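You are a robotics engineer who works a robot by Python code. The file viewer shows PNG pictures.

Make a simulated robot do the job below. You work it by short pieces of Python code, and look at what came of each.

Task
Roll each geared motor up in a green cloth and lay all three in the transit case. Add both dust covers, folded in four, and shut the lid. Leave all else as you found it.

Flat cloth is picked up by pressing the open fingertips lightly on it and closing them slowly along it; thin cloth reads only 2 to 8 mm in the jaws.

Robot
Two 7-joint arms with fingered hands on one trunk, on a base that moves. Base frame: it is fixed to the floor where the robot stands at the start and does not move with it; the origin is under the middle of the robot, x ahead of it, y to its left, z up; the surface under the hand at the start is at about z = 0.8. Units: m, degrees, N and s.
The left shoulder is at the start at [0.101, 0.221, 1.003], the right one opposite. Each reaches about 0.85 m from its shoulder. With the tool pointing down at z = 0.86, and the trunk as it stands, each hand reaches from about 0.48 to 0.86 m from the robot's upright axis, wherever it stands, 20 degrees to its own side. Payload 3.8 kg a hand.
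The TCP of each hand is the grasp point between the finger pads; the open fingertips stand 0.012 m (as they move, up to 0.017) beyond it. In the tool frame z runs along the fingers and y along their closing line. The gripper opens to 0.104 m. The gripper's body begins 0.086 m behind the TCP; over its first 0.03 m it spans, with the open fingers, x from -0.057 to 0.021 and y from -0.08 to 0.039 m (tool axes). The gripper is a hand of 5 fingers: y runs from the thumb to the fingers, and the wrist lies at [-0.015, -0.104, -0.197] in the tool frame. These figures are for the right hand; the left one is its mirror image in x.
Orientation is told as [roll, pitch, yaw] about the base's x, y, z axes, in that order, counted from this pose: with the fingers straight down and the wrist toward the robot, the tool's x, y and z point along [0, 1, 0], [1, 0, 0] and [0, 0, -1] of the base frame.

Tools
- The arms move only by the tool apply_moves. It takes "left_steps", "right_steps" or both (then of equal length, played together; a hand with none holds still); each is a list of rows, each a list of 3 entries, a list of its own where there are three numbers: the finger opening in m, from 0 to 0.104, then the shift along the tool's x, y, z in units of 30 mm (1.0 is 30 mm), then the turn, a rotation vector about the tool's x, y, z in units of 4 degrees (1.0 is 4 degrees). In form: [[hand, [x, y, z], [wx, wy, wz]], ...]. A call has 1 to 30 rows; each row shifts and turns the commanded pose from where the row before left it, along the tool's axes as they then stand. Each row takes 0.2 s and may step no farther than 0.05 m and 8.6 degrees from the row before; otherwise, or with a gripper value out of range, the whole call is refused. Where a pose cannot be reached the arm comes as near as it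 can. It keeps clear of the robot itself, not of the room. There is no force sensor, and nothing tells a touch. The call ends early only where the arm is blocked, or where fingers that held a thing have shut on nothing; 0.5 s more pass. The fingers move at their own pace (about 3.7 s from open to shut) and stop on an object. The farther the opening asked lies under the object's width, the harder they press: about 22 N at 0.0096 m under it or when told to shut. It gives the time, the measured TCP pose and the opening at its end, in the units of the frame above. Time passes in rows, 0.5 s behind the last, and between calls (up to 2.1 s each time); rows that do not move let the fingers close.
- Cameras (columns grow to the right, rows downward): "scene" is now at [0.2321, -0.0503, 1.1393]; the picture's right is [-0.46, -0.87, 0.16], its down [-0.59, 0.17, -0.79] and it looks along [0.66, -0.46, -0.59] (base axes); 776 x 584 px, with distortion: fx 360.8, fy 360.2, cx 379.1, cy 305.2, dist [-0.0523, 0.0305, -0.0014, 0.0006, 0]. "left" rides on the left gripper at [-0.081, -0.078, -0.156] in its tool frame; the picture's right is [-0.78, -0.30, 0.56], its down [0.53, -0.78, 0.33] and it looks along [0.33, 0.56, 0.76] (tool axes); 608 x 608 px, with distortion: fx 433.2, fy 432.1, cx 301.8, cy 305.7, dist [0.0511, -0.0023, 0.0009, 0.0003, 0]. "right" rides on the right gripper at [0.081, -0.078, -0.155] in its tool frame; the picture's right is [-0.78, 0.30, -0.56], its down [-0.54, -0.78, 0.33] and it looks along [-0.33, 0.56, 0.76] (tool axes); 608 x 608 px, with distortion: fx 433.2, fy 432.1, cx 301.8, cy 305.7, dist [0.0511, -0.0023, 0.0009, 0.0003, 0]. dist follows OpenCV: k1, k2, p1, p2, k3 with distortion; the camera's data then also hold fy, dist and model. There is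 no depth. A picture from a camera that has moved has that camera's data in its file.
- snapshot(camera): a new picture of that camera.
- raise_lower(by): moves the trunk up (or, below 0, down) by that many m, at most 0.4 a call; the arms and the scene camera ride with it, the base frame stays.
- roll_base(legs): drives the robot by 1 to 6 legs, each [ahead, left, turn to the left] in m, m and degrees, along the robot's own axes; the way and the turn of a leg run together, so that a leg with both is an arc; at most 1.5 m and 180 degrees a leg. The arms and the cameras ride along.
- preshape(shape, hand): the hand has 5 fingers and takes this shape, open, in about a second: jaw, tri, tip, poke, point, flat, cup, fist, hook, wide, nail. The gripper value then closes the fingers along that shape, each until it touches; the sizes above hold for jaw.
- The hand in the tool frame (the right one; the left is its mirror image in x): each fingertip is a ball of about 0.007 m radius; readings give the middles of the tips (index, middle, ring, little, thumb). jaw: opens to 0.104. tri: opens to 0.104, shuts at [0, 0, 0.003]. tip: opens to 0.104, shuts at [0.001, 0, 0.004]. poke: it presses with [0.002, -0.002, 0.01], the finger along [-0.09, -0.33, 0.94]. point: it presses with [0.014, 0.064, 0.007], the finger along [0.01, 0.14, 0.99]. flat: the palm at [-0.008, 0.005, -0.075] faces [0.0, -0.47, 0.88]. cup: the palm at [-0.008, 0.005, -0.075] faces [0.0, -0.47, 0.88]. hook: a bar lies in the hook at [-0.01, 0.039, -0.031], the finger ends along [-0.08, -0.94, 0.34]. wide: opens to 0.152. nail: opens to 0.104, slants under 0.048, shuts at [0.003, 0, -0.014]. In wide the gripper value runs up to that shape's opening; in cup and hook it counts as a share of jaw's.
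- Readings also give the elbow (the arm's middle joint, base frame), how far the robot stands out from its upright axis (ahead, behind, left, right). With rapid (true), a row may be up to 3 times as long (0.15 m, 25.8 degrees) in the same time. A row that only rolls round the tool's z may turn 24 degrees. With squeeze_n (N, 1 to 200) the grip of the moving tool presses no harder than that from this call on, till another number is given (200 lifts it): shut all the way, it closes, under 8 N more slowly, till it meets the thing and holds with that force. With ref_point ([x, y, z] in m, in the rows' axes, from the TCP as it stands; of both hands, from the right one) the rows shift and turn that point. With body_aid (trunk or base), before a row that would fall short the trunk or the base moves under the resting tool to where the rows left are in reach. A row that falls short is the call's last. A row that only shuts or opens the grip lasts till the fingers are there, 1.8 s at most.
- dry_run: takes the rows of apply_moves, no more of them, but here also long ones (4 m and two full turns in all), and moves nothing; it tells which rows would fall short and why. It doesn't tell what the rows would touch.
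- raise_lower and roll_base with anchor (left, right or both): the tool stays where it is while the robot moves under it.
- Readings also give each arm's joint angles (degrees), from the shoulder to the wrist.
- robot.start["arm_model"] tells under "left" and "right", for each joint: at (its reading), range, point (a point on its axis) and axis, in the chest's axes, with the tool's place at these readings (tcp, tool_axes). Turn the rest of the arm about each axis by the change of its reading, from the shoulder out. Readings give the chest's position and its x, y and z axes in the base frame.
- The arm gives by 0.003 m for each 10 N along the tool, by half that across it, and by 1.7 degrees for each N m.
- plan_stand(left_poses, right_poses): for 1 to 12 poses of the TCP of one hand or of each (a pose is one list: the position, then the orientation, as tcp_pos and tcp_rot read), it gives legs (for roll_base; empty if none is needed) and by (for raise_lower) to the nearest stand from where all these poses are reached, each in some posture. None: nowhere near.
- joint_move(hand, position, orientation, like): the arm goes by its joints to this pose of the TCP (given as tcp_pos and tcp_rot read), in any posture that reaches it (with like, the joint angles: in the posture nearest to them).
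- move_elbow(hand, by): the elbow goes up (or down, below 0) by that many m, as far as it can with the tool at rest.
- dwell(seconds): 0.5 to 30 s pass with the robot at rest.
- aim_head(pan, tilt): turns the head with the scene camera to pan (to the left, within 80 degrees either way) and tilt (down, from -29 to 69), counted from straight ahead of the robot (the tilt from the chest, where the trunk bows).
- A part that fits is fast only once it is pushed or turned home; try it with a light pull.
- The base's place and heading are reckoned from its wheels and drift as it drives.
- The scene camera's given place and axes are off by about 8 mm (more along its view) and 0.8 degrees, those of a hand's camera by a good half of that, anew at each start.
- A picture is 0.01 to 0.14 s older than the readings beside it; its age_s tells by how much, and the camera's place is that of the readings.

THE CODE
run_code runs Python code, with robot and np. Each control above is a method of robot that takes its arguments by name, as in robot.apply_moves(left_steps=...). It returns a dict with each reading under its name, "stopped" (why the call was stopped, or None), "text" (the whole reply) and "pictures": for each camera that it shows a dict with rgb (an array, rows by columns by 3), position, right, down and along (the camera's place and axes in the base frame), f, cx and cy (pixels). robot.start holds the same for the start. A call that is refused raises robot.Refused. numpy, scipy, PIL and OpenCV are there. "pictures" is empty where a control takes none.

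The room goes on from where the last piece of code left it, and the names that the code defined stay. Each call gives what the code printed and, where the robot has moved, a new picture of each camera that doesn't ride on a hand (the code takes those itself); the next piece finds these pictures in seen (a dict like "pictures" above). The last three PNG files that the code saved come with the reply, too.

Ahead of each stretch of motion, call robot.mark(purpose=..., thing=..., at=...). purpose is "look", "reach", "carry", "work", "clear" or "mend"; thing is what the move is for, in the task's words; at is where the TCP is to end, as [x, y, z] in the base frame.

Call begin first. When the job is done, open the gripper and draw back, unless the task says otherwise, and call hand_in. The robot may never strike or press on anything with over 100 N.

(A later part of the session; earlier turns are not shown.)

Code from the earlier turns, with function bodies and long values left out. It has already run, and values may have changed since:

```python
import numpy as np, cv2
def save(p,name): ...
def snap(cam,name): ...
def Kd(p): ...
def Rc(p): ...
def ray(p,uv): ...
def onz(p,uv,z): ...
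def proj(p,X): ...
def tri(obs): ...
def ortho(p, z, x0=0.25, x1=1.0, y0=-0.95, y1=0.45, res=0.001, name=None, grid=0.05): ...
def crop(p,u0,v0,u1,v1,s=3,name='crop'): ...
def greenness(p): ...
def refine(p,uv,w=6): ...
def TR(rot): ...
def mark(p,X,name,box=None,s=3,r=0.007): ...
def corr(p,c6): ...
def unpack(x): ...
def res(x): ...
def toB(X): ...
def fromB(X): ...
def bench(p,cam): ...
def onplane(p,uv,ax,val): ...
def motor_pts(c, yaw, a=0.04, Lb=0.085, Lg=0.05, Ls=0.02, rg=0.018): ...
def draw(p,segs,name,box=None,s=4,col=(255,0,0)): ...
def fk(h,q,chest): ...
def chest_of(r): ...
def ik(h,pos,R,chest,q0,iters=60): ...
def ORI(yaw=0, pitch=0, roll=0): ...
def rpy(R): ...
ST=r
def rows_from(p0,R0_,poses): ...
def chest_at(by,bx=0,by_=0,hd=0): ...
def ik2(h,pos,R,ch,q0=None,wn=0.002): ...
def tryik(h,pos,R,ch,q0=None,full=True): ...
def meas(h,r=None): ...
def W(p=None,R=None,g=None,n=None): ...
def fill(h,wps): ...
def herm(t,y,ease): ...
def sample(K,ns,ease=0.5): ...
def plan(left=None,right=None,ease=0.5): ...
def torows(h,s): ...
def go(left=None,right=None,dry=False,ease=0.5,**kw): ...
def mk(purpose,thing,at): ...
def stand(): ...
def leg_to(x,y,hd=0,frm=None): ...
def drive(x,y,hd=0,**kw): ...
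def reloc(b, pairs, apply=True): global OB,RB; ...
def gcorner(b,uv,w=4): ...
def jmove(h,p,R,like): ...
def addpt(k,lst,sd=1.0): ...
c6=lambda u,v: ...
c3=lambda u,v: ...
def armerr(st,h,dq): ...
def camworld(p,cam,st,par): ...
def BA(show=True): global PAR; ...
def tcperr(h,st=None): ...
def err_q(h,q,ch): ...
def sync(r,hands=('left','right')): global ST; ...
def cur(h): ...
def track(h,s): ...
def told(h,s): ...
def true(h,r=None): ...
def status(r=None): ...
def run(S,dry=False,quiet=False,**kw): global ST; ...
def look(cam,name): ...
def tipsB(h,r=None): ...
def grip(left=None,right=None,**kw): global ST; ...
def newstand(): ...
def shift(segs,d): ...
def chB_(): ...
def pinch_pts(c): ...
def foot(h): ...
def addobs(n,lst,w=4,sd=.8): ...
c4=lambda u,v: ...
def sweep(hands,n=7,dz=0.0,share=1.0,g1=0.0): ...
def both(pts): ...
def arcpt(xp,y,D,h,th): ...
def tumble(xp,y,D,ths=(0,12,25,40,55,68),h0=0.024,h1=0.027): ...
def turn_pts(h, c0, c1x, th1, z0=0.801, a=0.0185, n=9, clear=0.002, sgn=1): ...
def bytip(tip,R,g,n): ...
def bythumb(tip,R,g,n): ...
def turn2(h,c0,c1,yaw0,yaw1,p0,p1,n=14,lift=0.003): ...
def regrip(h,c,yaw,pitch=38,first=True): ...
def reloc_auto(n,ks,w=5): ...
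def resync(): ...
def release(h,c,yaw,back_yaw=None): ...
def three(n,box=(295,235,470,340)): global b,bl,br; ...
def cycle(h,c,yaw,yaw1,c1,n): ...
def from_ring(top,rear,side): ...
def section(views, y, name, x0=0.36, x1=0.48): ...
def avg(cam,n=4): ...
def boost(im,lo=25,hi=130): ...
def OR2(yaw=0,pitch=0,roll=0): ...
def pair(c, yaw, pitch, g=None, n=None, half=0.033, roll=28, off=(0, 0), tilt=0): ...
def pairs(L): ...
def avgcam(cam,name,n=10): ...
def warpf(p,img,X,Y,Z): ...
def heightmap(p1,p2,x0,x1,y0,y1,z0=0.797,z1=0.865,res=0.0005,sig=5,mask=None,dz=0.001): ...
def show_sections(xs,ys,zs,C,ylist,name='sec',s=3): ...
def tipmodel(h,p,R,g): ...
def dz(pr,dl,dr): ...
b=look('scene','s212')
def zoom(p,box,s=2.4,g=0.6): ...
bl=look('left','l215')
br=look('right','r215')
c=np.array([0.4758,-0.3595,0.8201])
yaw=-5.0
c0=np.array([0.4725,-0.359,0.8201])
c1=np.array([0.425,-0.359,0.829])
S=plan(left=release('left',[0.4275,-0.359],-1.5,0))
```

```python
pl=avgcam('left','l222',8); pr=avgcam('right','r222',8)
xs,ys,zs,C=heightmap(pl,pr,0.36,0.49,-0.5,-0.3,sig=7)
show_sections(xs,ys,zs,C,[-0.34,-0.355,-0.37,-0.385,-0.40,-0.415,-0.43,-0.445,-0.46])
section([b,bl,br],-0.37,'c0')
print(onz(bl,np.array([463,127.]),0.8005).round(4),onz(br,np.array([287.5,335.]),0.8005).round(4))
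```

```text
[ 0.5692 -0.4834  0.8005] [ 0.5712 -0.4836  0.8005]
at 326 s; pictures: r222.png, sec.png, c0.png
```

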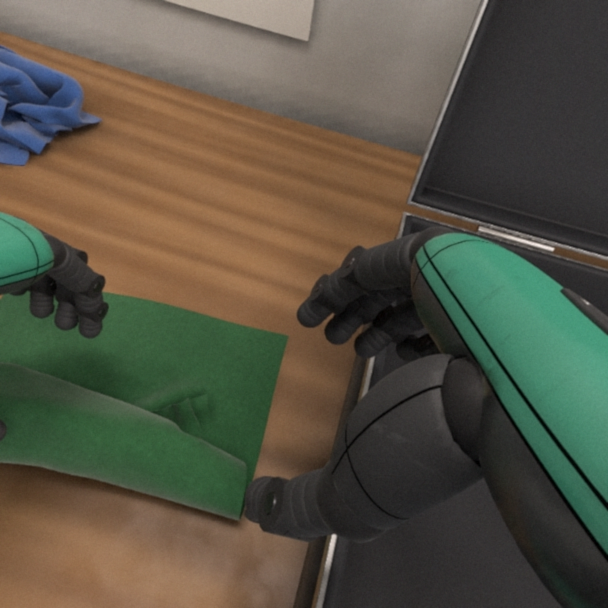

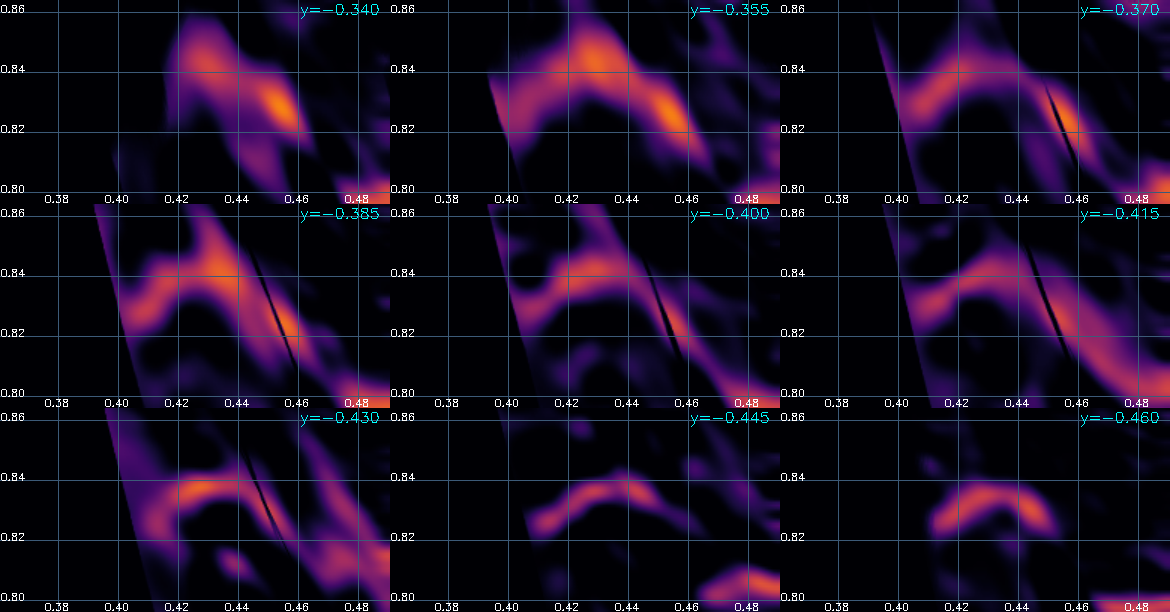

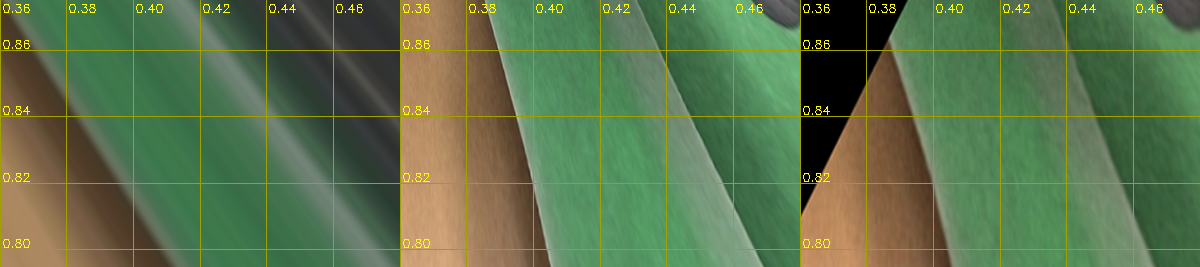

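```python
cycle('left',np.array([0.427,-0.361,0.8265]),2,1,[0.42,-0.361,0.831],223)
```

```text
14 rows: every row is in reach
left B [ 0.4183 -0.3596  0.831 ] lag [-1.2  1.1 -0.4] ang 0.9 w 0.0366 q [  59   25 -109  102  -27  -88  112] elb [ 0.2  -0.05  1.06]
right B [ 0.431  -0.5151  0.9566] lag [ 1.  -0.2 -0.3] ang 0.3 w 0.0713 q [  96   71 -115  122   38  -29   89] elb [ 0.1  -0.86  1.22]
t 330.3 stopped None
[[ 0.4434 -0.3638  0.8457]
 [ 0.4428 -0.3477  0.8459]
 [ 0.4393 -0.3309  0.8475]
 [ 0.429  -0.3172  0.8558]
 [ 0.4035 -0.3612  0.8152]]
14 rows: every row is in reach
left B [ 0.4265 -0.3598  0.8371] lag [1.  1.  1.5] ang 1.1 w 0.0327 q [ 71  -2 -78  33  78 -93  35] elb [ 0.25 -0.18  1.12]
right B [ 0.4312 -0.5154  0.9564] lag [ 1.2 -0.4 -0.5] ang 0.3 w 0.0713 q [  96   71 -115  123   38  -29   89] elb [ 0.1  -0.86  1.22]
t 334.1 stopped None
[[ 0.4377 -0.3652  0.8113]
 [ 0.4387 -0.3488  0.8118]
 [ 0.4404 -0.3316  0.8151]
 [ 0.448  -0.3167  0.8255]
 [ 0.4109 -0.3634  0.8545]]
at 334 s; pictures: scene, s223.png, c0.png, c1.png
```

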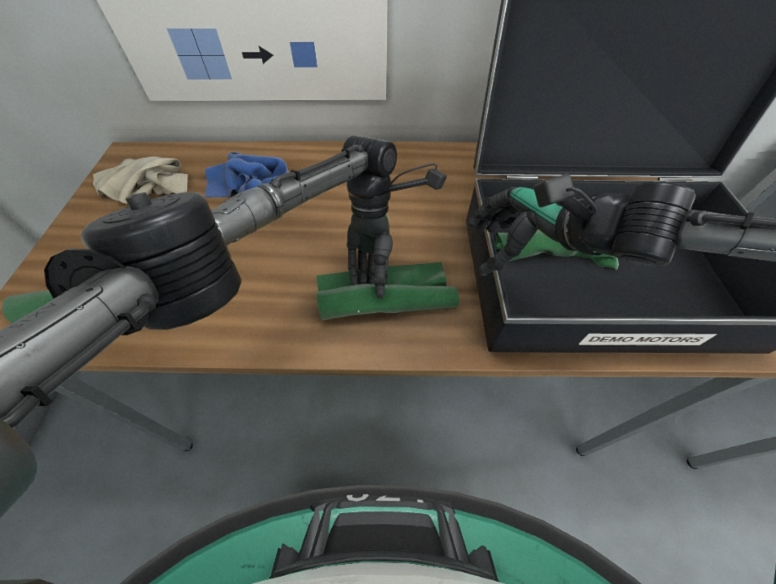

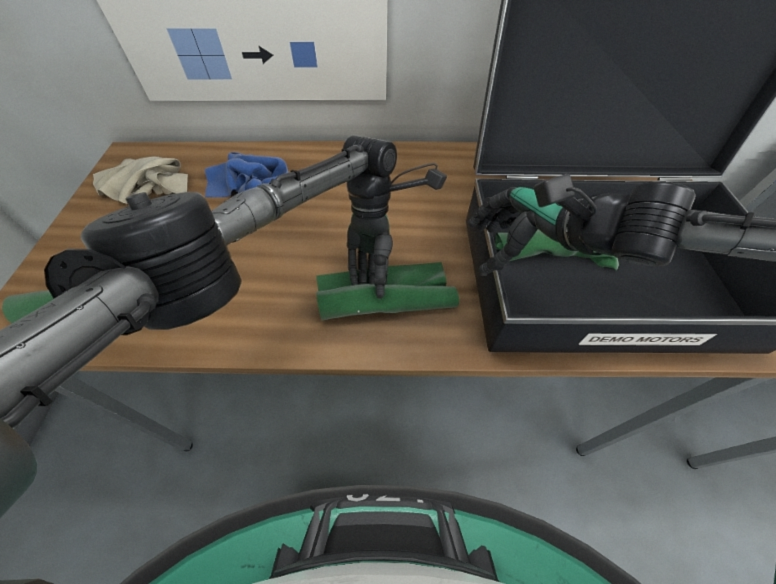

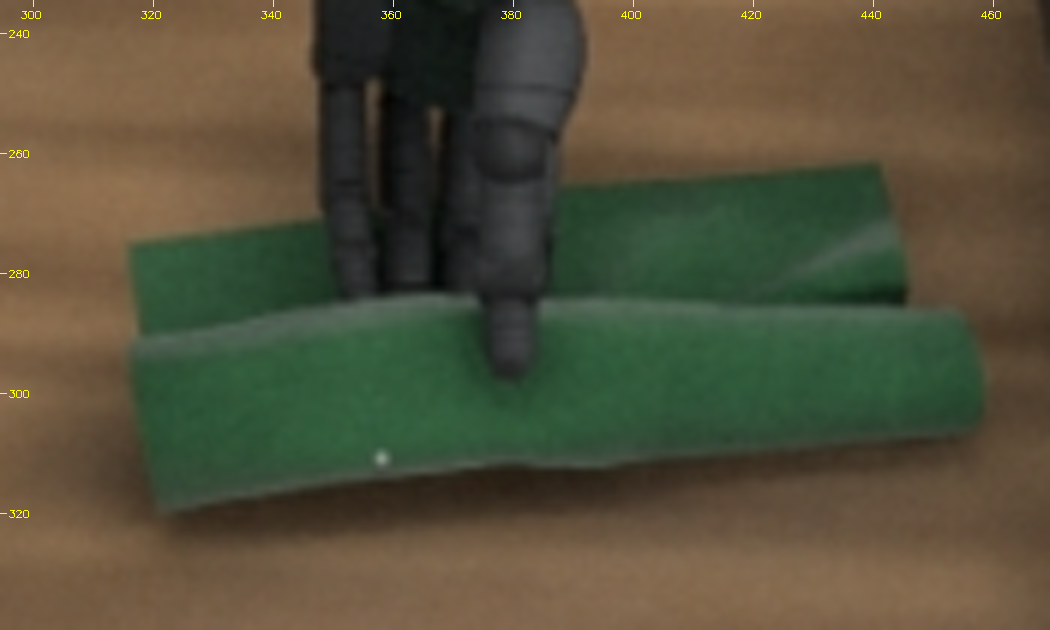

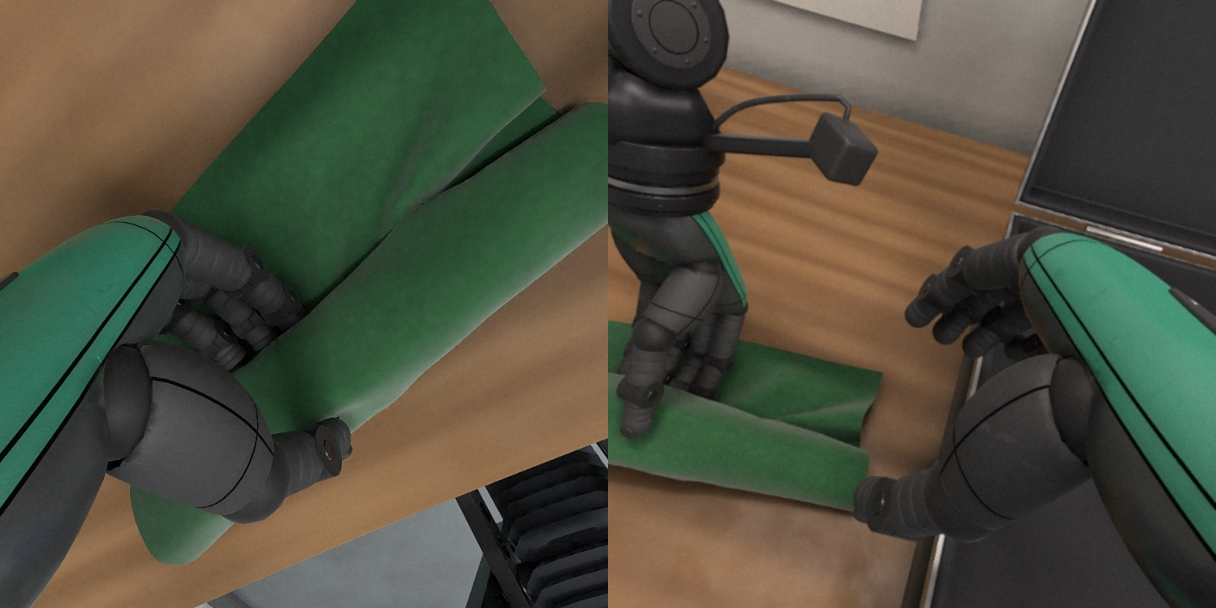

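```python
mk('clear','geared motor in green cloth',[0.42,-0.361,0.875])
S=plan(left=release('left',[0.4225,-0.361],1,2)); assert run(S,dry=True); run(S); three(224,(280,220,520,340))
pl=avgcam('left','l225',8); pr=avgcam('right','r225',8)
xs,ys,zs,C=heightmap(pl,pr,0.36,0.49,-0.5,-0.3,sig=7)
show_sections(xs,ys,zs,C,[-0.34,-0.355,-0.37,-0.385,-0.40,-0.415,-0.43,-0.445,-0.46]); three(224,(280,220,520,340)); show_sections(xs,ys,zs,C,[-0.34,-0.355,-0.37,-0.385,-0.40,-0.415,-0.43,-0.445,-0.46])
```

```text
17 rows: every row is in reach
left B [ 0.4298 -0.3608  0.8758] lag [-1.7  0.9 -0.2] ang 0.9 w 0.063 q [ 72  28 -92 105  30 -79  87] elb [ 0.23 -0.03  1.13]
right B [ 0.4309 -0.515   0.9568] lag [ 0.8 -0.1 -0.1] ang 0.3 w 0.0713 q [  96   71 -115  122   38  -29   89] elb [ 0.1  -0.86  1.22]
t 338.1 stopped None
at 338 s; pictures: scene, c0.png, c1.png, sec.png
```

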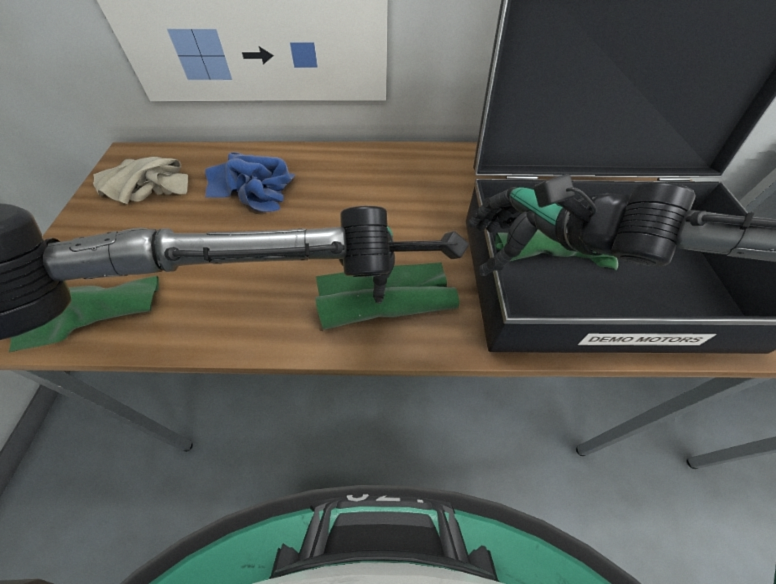

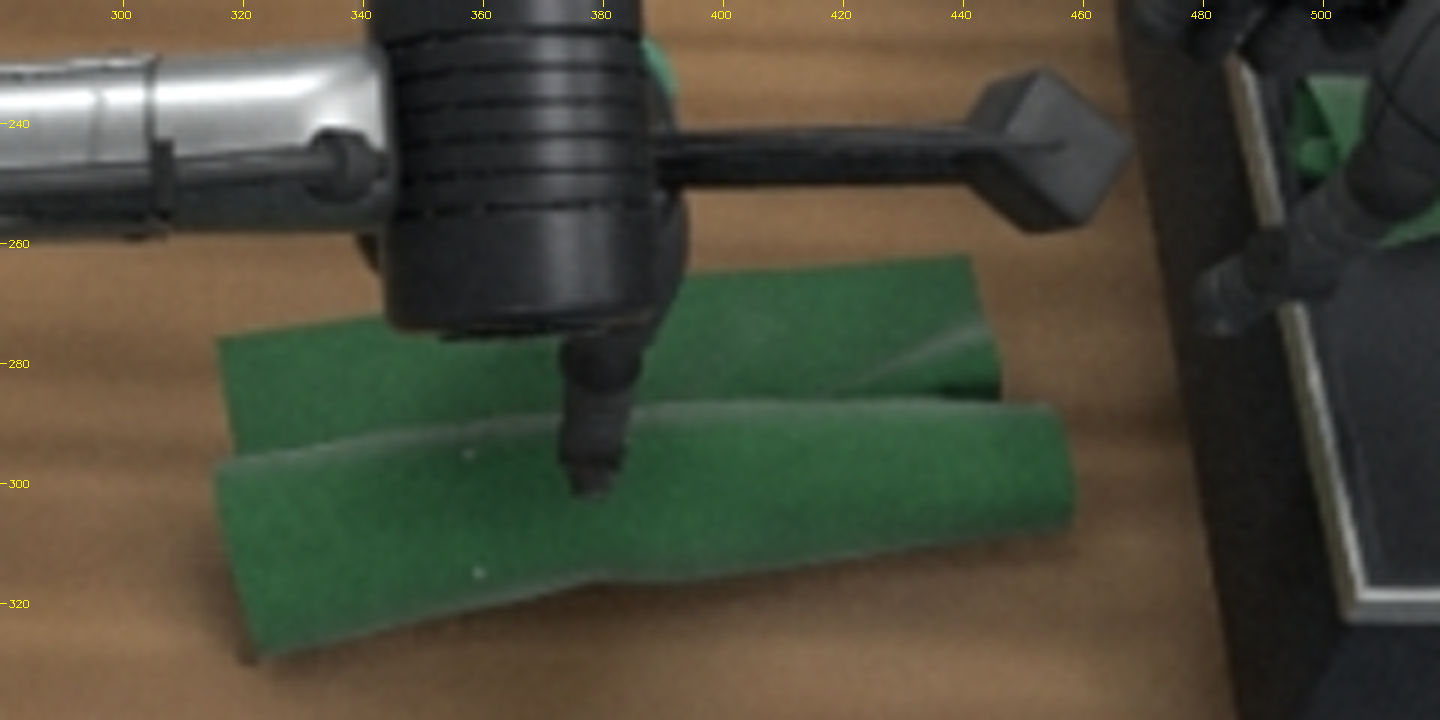

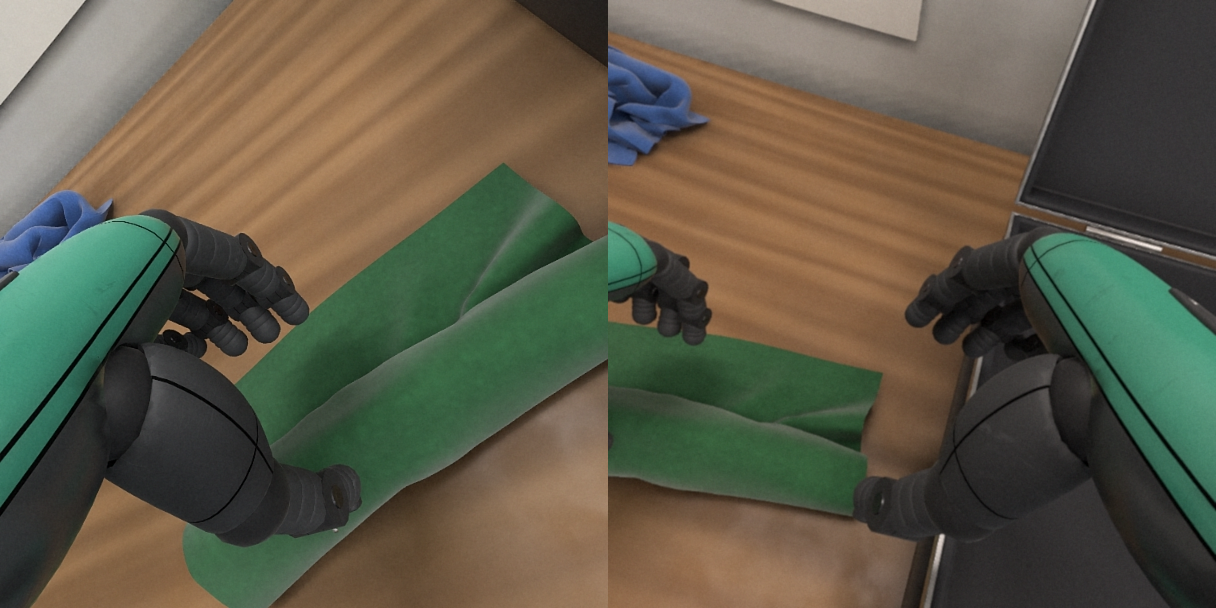

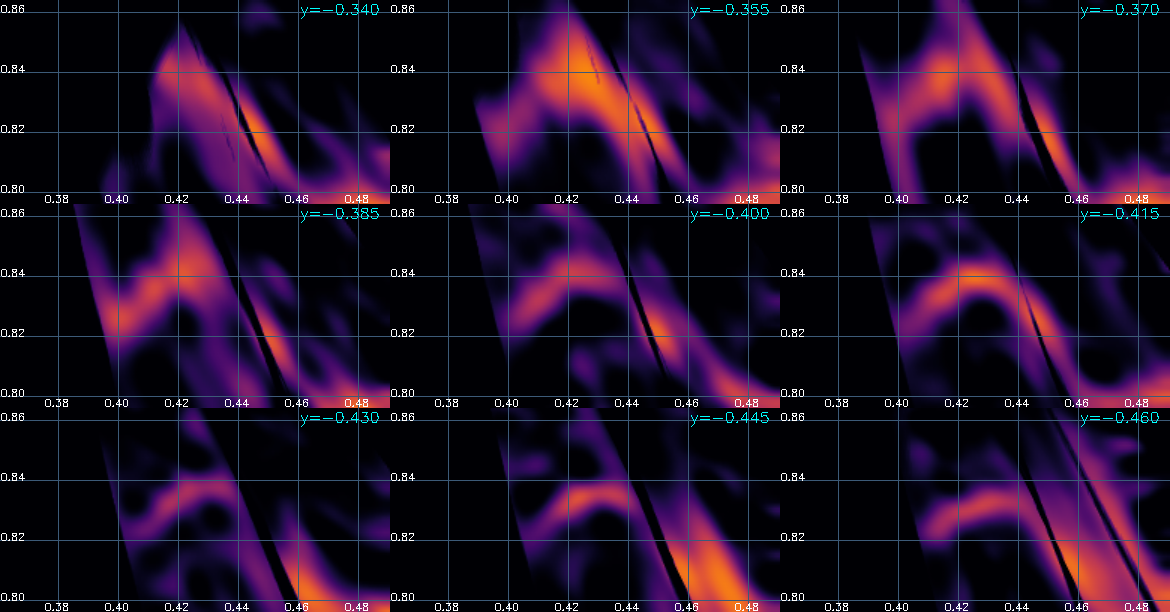

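```python
cycle('left',np.array([0.4195,-0.364,0.8265]),6,2,[0.42,-0.362,0.831],226)
```

```text
14 rows: every row is in reach
left B [ 0.4115 -0.3628  0.8308] lag [-0.6  1.4 -0.6] ang 1.0 w 0.0347 q [  62   20 -114  101  -22  -95  116] elb [ 0.22 -0.07  1.07]
right B [ 0.4311 -0.515   0.9566] lag [ 1.  -0.1 -0.3] ang 0.3 w 0.0713 q [  96   71 -115  122   38  -29   89] elb [ 0.1  -0.86  1.22]
t 342.5 stopped None
[[ 0.4364 -0.3666  0.8448]
 [ 0.4329 -0.3495  0.8451]
 [ 0.4275 -0.3326  0.8464]
 [ 0.4176 -0.3184  0.8552]
 [ 0.3953 -0.3666  0.8132]]
14 rows: every row is in reach
left B [ 0.4257 -0.3607  0.8358] lag [0.1 1.  0.1] ang 1.0 w 0.032 q [ 71  -2 -81  33  80 -92  35] elb [ 0.25 -0.18  1.12]
right B [ 0.4316 -0.5154  0.9565] lag [ 1.5 -0.5 -0.4] ang 0.2 w 0.0713 q [  96   71 -115  122   38  -29   89] elb [ 0.1  -0.86  1.22]
t 346.3 stopped None
[[ 0.4374 -0.3665  0.8104]
 [ 0.4358 -0.3491  0.8132]
 [ 0.4373 -0.3334  0.8176]
 [ 0.4466 -0.3172  0.8247]
 [ 0.4106 -0.3652  0.8529]]
at 346 s; pictures: scene, s226.png, c0.png, c1.png
```

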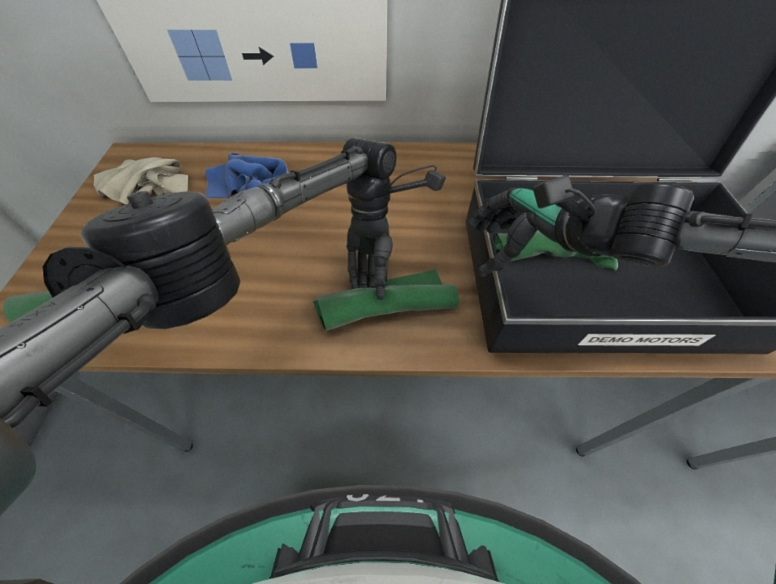

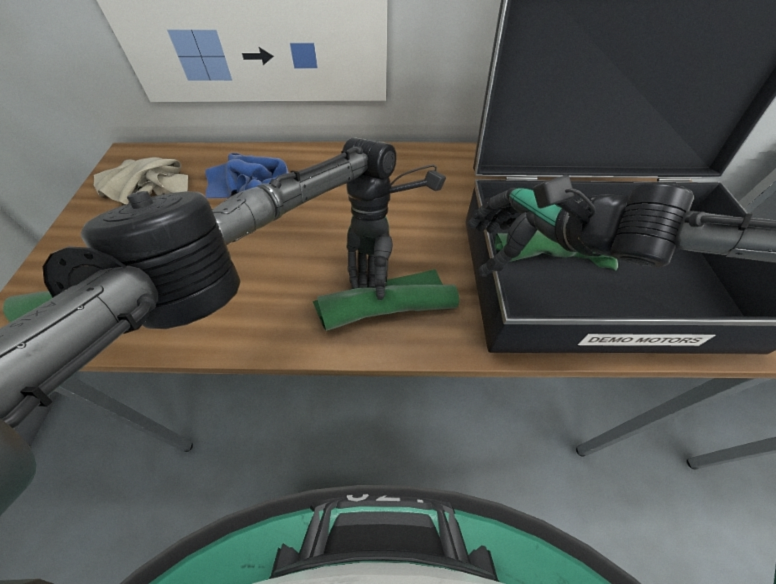

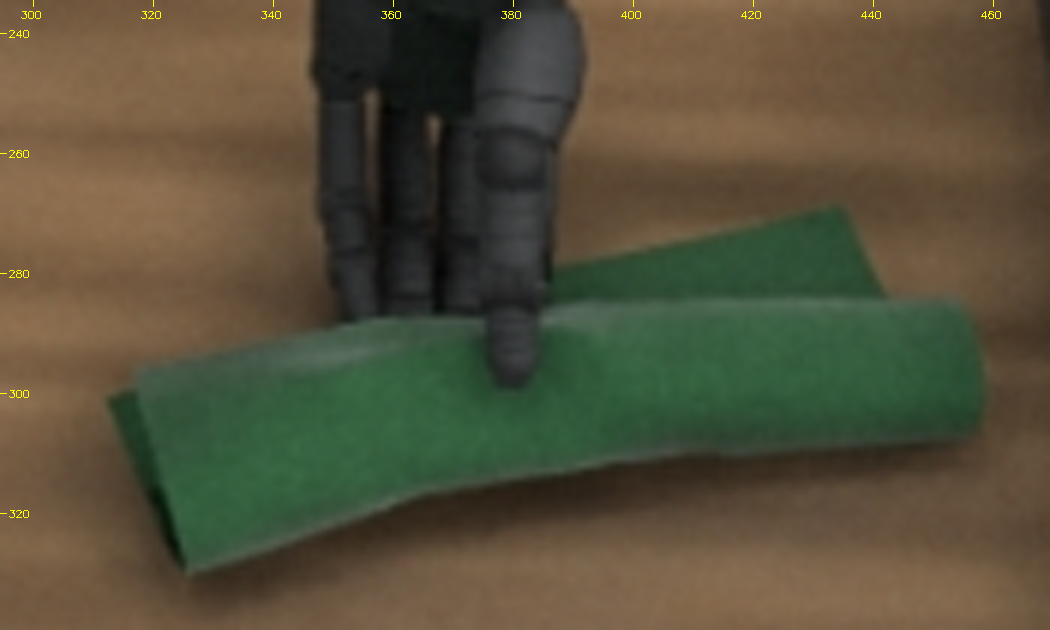

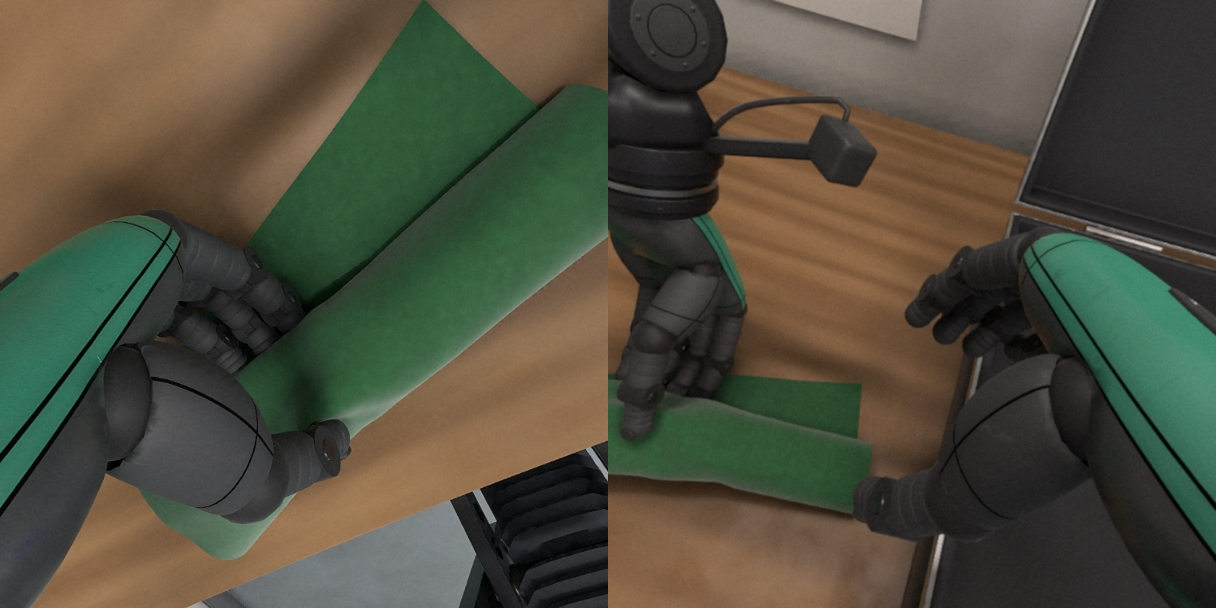

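```python
mk('clear','geared motor in green cloth',[0.42,-0.362,0.875])
S=plan(left=release('left',[0.422,-0.362],2,5)); assert run(S,dry=True); run(S)
def stereo(n,x0,x1,ylist,box=(280,220,520,340),sig=7,**kw):
    global pl,pr,xs,ys,zs,C
    pl=avgcam('left','l%da'%n,8); pr=avgcam('right','r%da'%n,8)
    xs,ys,zs,C=heightmap(pl,pr,x0,x1,min(ylist)-0.02,max(ylist)+0.02,sig=sig,**kw)
    three(n,box); show_sections(xs,ys,zs,C,ylist)
stereo(227,0.36,0.49,[-0.34,-0.355,-0.37,-0.385,-0.40,-0.415,-0.43,-0.445,-0.46])
```

```text
17 rows: every row is in reach
left B [ 0.4299 -0.3623  0.8759] lag [-1.2  1.5 -0.1] ang 0.9 w 0.0624 q [ 74  26 -96 104  31 -80  92] elb [ 0.24 -0.04  1.14]
right B [ 0.4311 -0.515   0.9569] lag [ 1.  -0.1  0. ] ang 0.3 w 0.0713 q [  96   71 -115  122   38  -29   89] elb [ 0.1  -0.86  1.22]
t 350.3 stopped None
at 350 s; pictures: scene, c0.png, c1.png, sec.png
```

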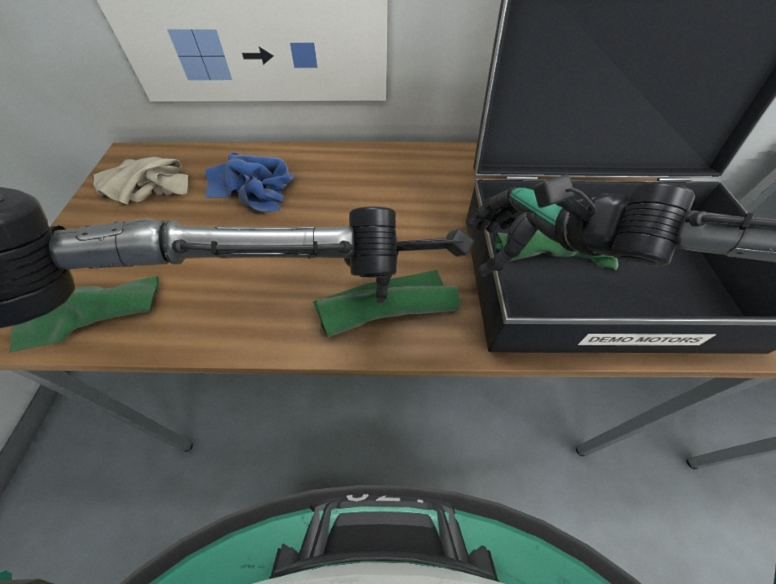

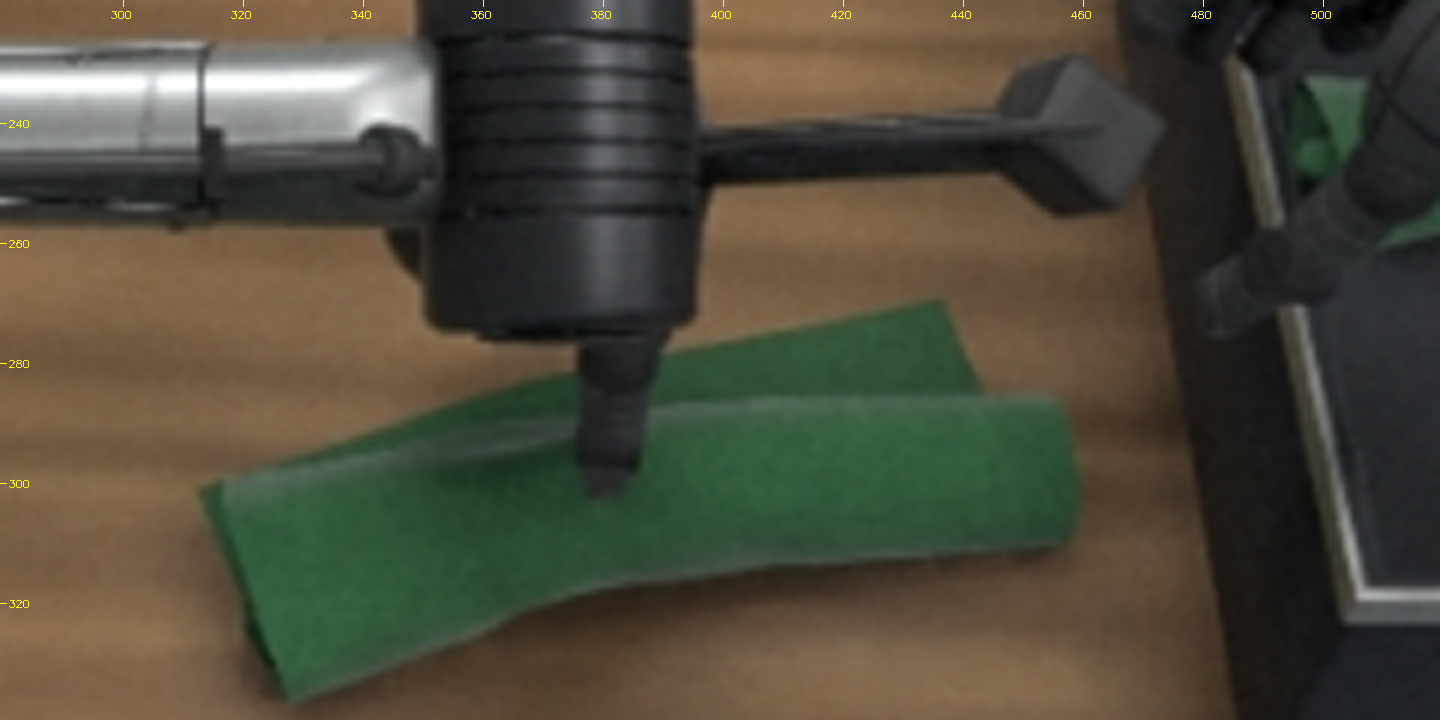

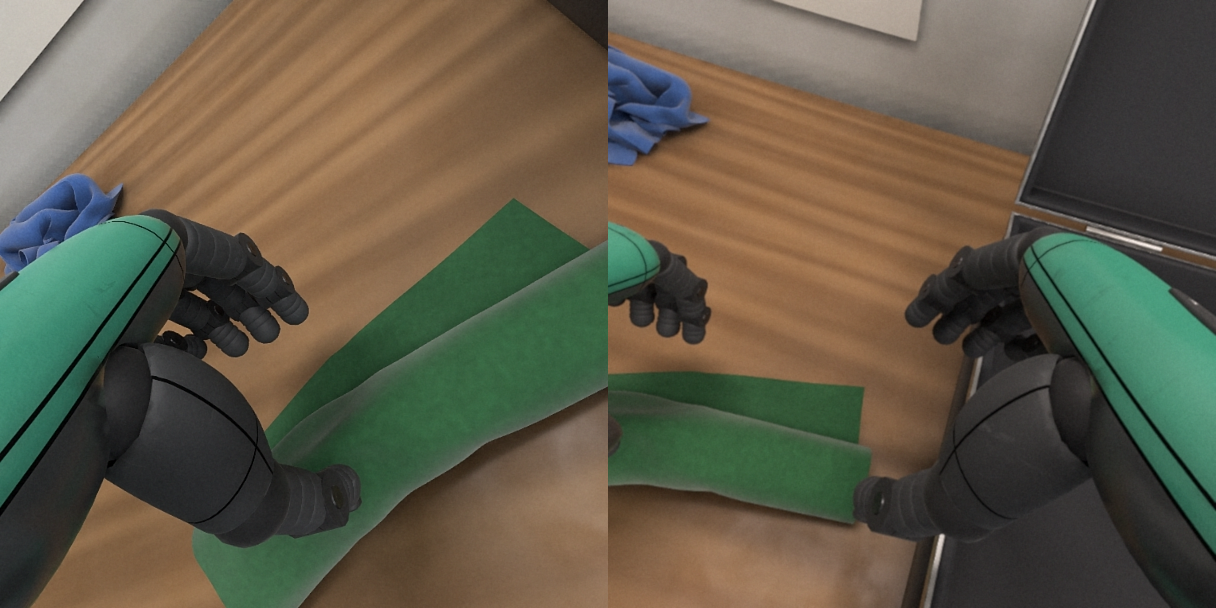

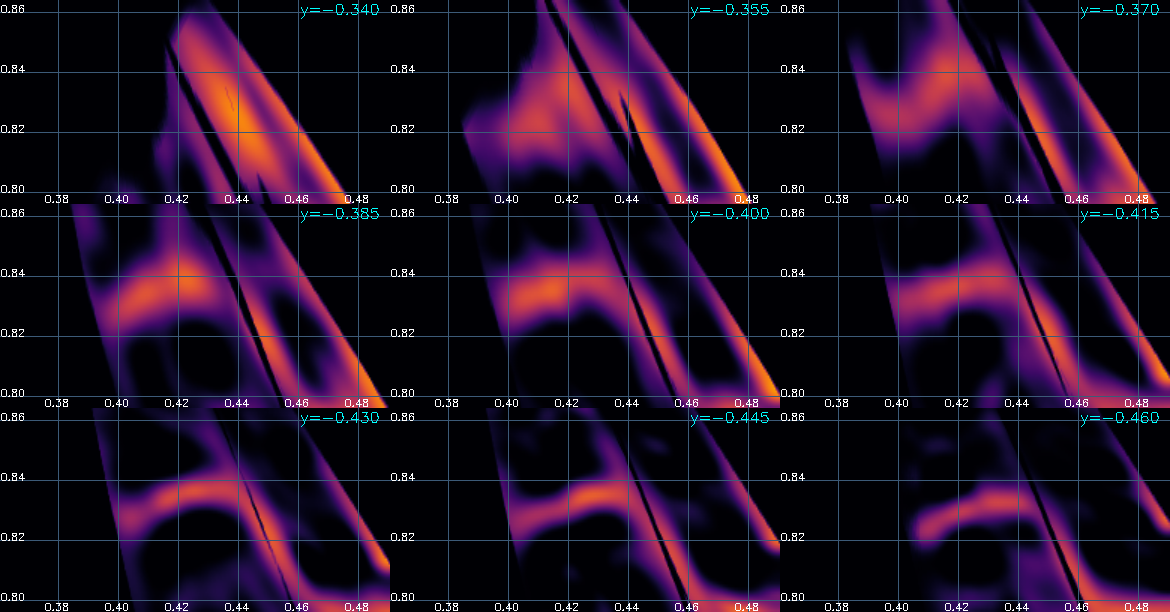

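```python
c=np.array([0.4165,-0.364,0.8265]); yaw=9
mk('reach','geared motor in green cloth',c+[0,0,0.006])
S=plan(left=regrip('left',c,yaw)); assert run(S,dry=True); run(S,quiet=True); grip(left=0.02); t=tipsB('left'); print(t.round(4))
assert 0.026<ST['left_width']<0.048
c0=np.array([(t[4,0]+t[:2,0].mean())/2-0.003,-0.364,0.8245]); print(c0)
mk('work','geared motor in green cloth',[0.42,-0.363,0.829])
S=plan(left=turn2('left',c0,[0.42,-0.363,0.8215],yaw,4,38,-7,n=8,lift=0.004),ease=1); assert run(S,dry=True); run(S); print(tipsB('left').round(4)); three(228,(280,220,520,340))
```

```text
14 rows: every row is in reach
left B [ 0.4089 -0.3624  0.8308] lag [-0.3  2.1 -0.6] ang 0.9 w 0.035 q [  65   17 -117  100  -17  -99  119] elb [ 0.23 -0.09  1.08]
right B [ 0.4312 -0.515   0.9568] lag [ 1.1 -0.  -0.1] ang 0.3 w 0.0713 q [  96   71 -115  122   38  -29   89] elb [ 0.1  -0.86  1.22]
t 354.6 stopped None
[[ 0.4339 -0.3644  0.8451]
 [ 0.4302 -0.3484  0.8444]
 [ 0.4238 -0.3313  0.8466]
 [ 0.4134 -0.3188  0.8557]
 [ 0.3917 -0.3664  0.8134]]
[ 0.40886341 -0.364       0.8245    ]
8 rows: every row is in reach
left B [ 0.4247 -0.3611  0.829 ] lag [-0.6  1.9  2.8] ang 0.9 w 0.0327 q [ 74  25 -99  97  37 -73  89] elb [ 0.24 -0.05  1.13]
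right B [ 0.4306 -0.5148  0.957 ] lag [0.5 0.2 0.1] ang 0.2 w 0.0713 q [  96   71 -115  123   38  -29   89] elb [ 0.1  -0.86  1.22]
t 357.2 stopped None
[[ 0.452  -0.3647  0.8212]
 [ 0.4498 -0.3472  0.822 ]
 [ 0.4466 -0.332   0.8258]
 [ 0.4438 -0.3183  0.839 ]
 [ 0.4007 -0.3641  0.8284]]
at 359 s; pictures: scene, s228.png, c0.png, c1.png
```

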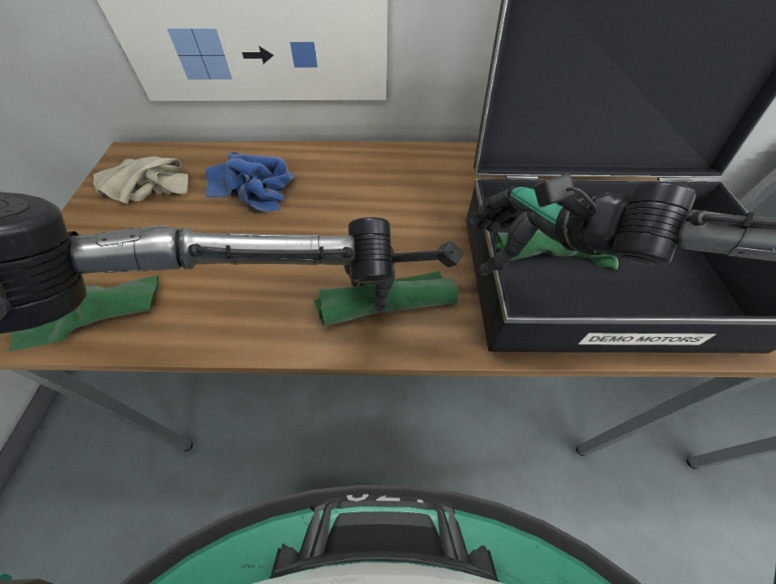

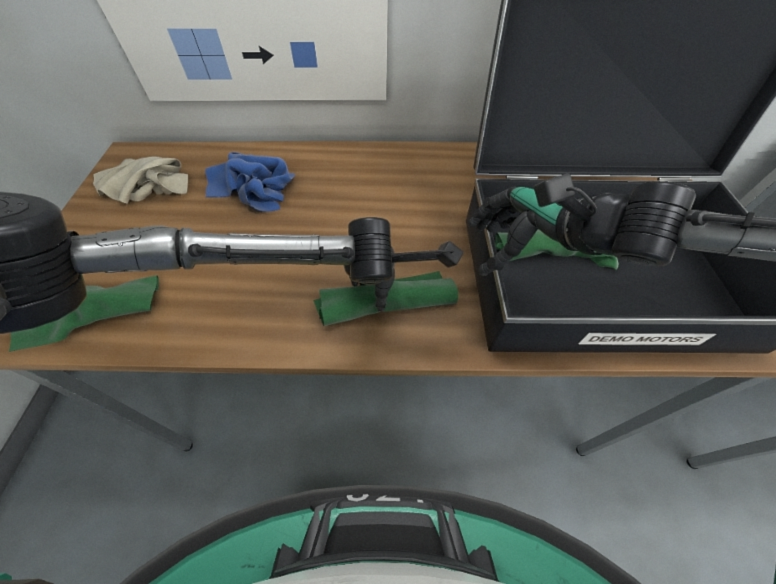

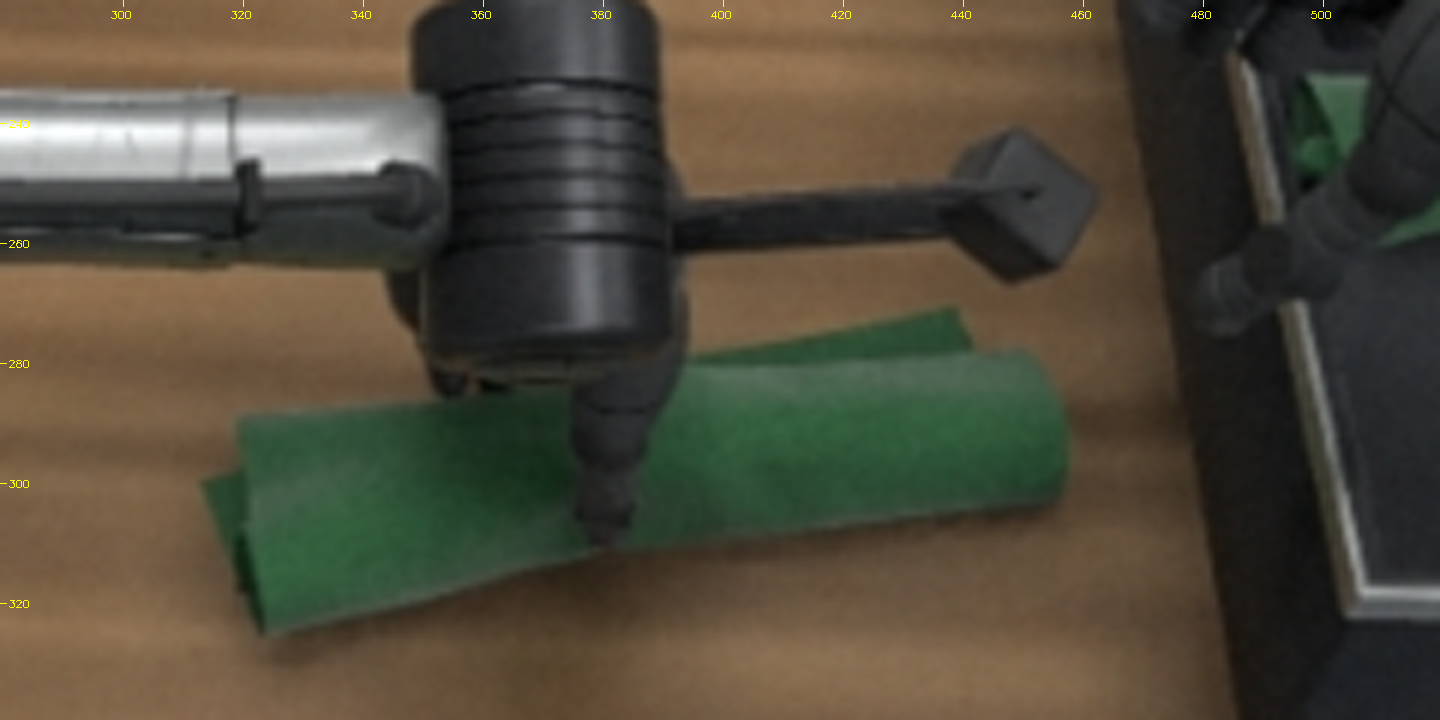

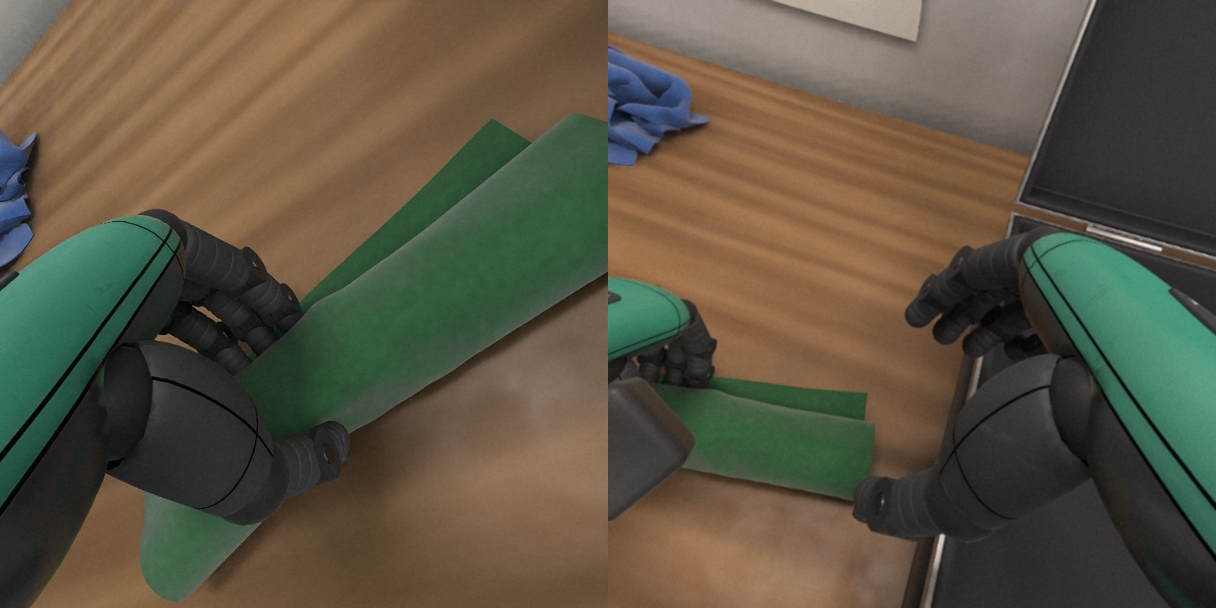

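```python
cC=np.array([0.4272,-0.372,0.8163]); yw=7
mk('reach','geared motor in green cloth',cC)
pl_,Rl=cur('left')
A1=pair(cC+[0,0,0.016],yw,8,0.068,5); A2=pair(cC+[0,0,0.066],yw,8,0.072,5,half=0.04)
A3=pair(cC+[0,0,0.004],yw,13,0.066,5); A4=pair(cC+[0,0,0.0015],yw,13.5,0.05,3); A5=pair(cC,yw,13.5,0.036,3)
for l,r in (A3,A4,A5): print(tipmodel('left',l['p'],l['R'],l['g'])[:,2].round(4))
S=plan(left=[W(pl_+[0,0.002,0.004],ORI(4,-4,-3),0.06,4),A1[0],A3[0],A4[0],A5[0]],right=[W([0.432,-0.50,0.95],OR2(2,6,28),0.072,4),A2[1],A3[1],A4[1],A5[1]])
cam=lambda h,p,R:p+R@np.array([0.081 if h=='right' else -0.081,-0.078,-0.155])
print('cam gap',np.round([np.linalg.norm(cam('left',*a[:2])-cam('right',*c_[:2])) for a,c_ in zip(S['left'],S['right'])],3))
assert run(S,dry=True); run(S)
grip(left=0.018,right=0.015)
print(tipsB('left').round(4)); print(tipsB('right').round(4)); three(229,(280,220,520,340))
```

```text
[0.8286 0.8208 0.8165 0.8204 0.8085]
[0.8246 0.8168 0.8125 0.8164 0.8076]
[0.8214 0.8137 0.8094 0.8133 0.8077]
cam gap [0.152 0.149 0.145 0.14  0.133 0.119 0.104 0.092 0.091 0.082 0.075 0.071
 0.069 0.068 0.068 0.068 0.068 0.068 0.068 0.068]
20 rows: every row is in reach
left B [ 0.4231 -0.3372  0.8182] lag [-0.1  1.5  2.3] ang 0.9 w 0.0386 q [ 55  44 -96 109 -12 -48 121] elb [0.16 0.04 1.09]
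right B [ 0.4319 -0.405   0.8176] lag [ 0.8 -0.4  1.5] ang 0.2 w 0.036 q [ 60  48 -99 104 -10 -28 116] elb [ 0.16 -0.79  1.11]
t 365.3 stopped None
left B [ 0.4226 -0.3371  0.818 ] lag [-0.6  1.6  2.1] ang 1.0 w 0.0356 q [ 55  44 -96 109 -12 -48 121] elb [0.16 0.04 1.09]
right B [ 0.4315 -0.4047  0.8181] lag [ 0.3 -0.2  2. ] ang 0.1 w 0.0307 q [ 60  48 -99 104 -10 -28 116] elb [ 0.16 -0.79  1.11]
t 366.2 stopped None
[[ 0.4503 -0.3406  0.8242]
 [ 0.45   -0.3266  0.816 ]
 [ 0.4478 -0.3098  0.8105]
 [ 0.4417 -0.2912  0.815 ]
 [ 0.3989 -0.344   0.8105]]
[[ 0.4567 -0.3942  0.8235]
 [ 0.4569 -0.41    0.8143]
 [ 0.4577 -0.4262  0.8095]
 [ 0.4576 -0.4456  0.8132]
 [ 0.4114 -0.4062  0.8117]]
at 367 s; pictures: scene, s229.png, c0.png, c1.png
```

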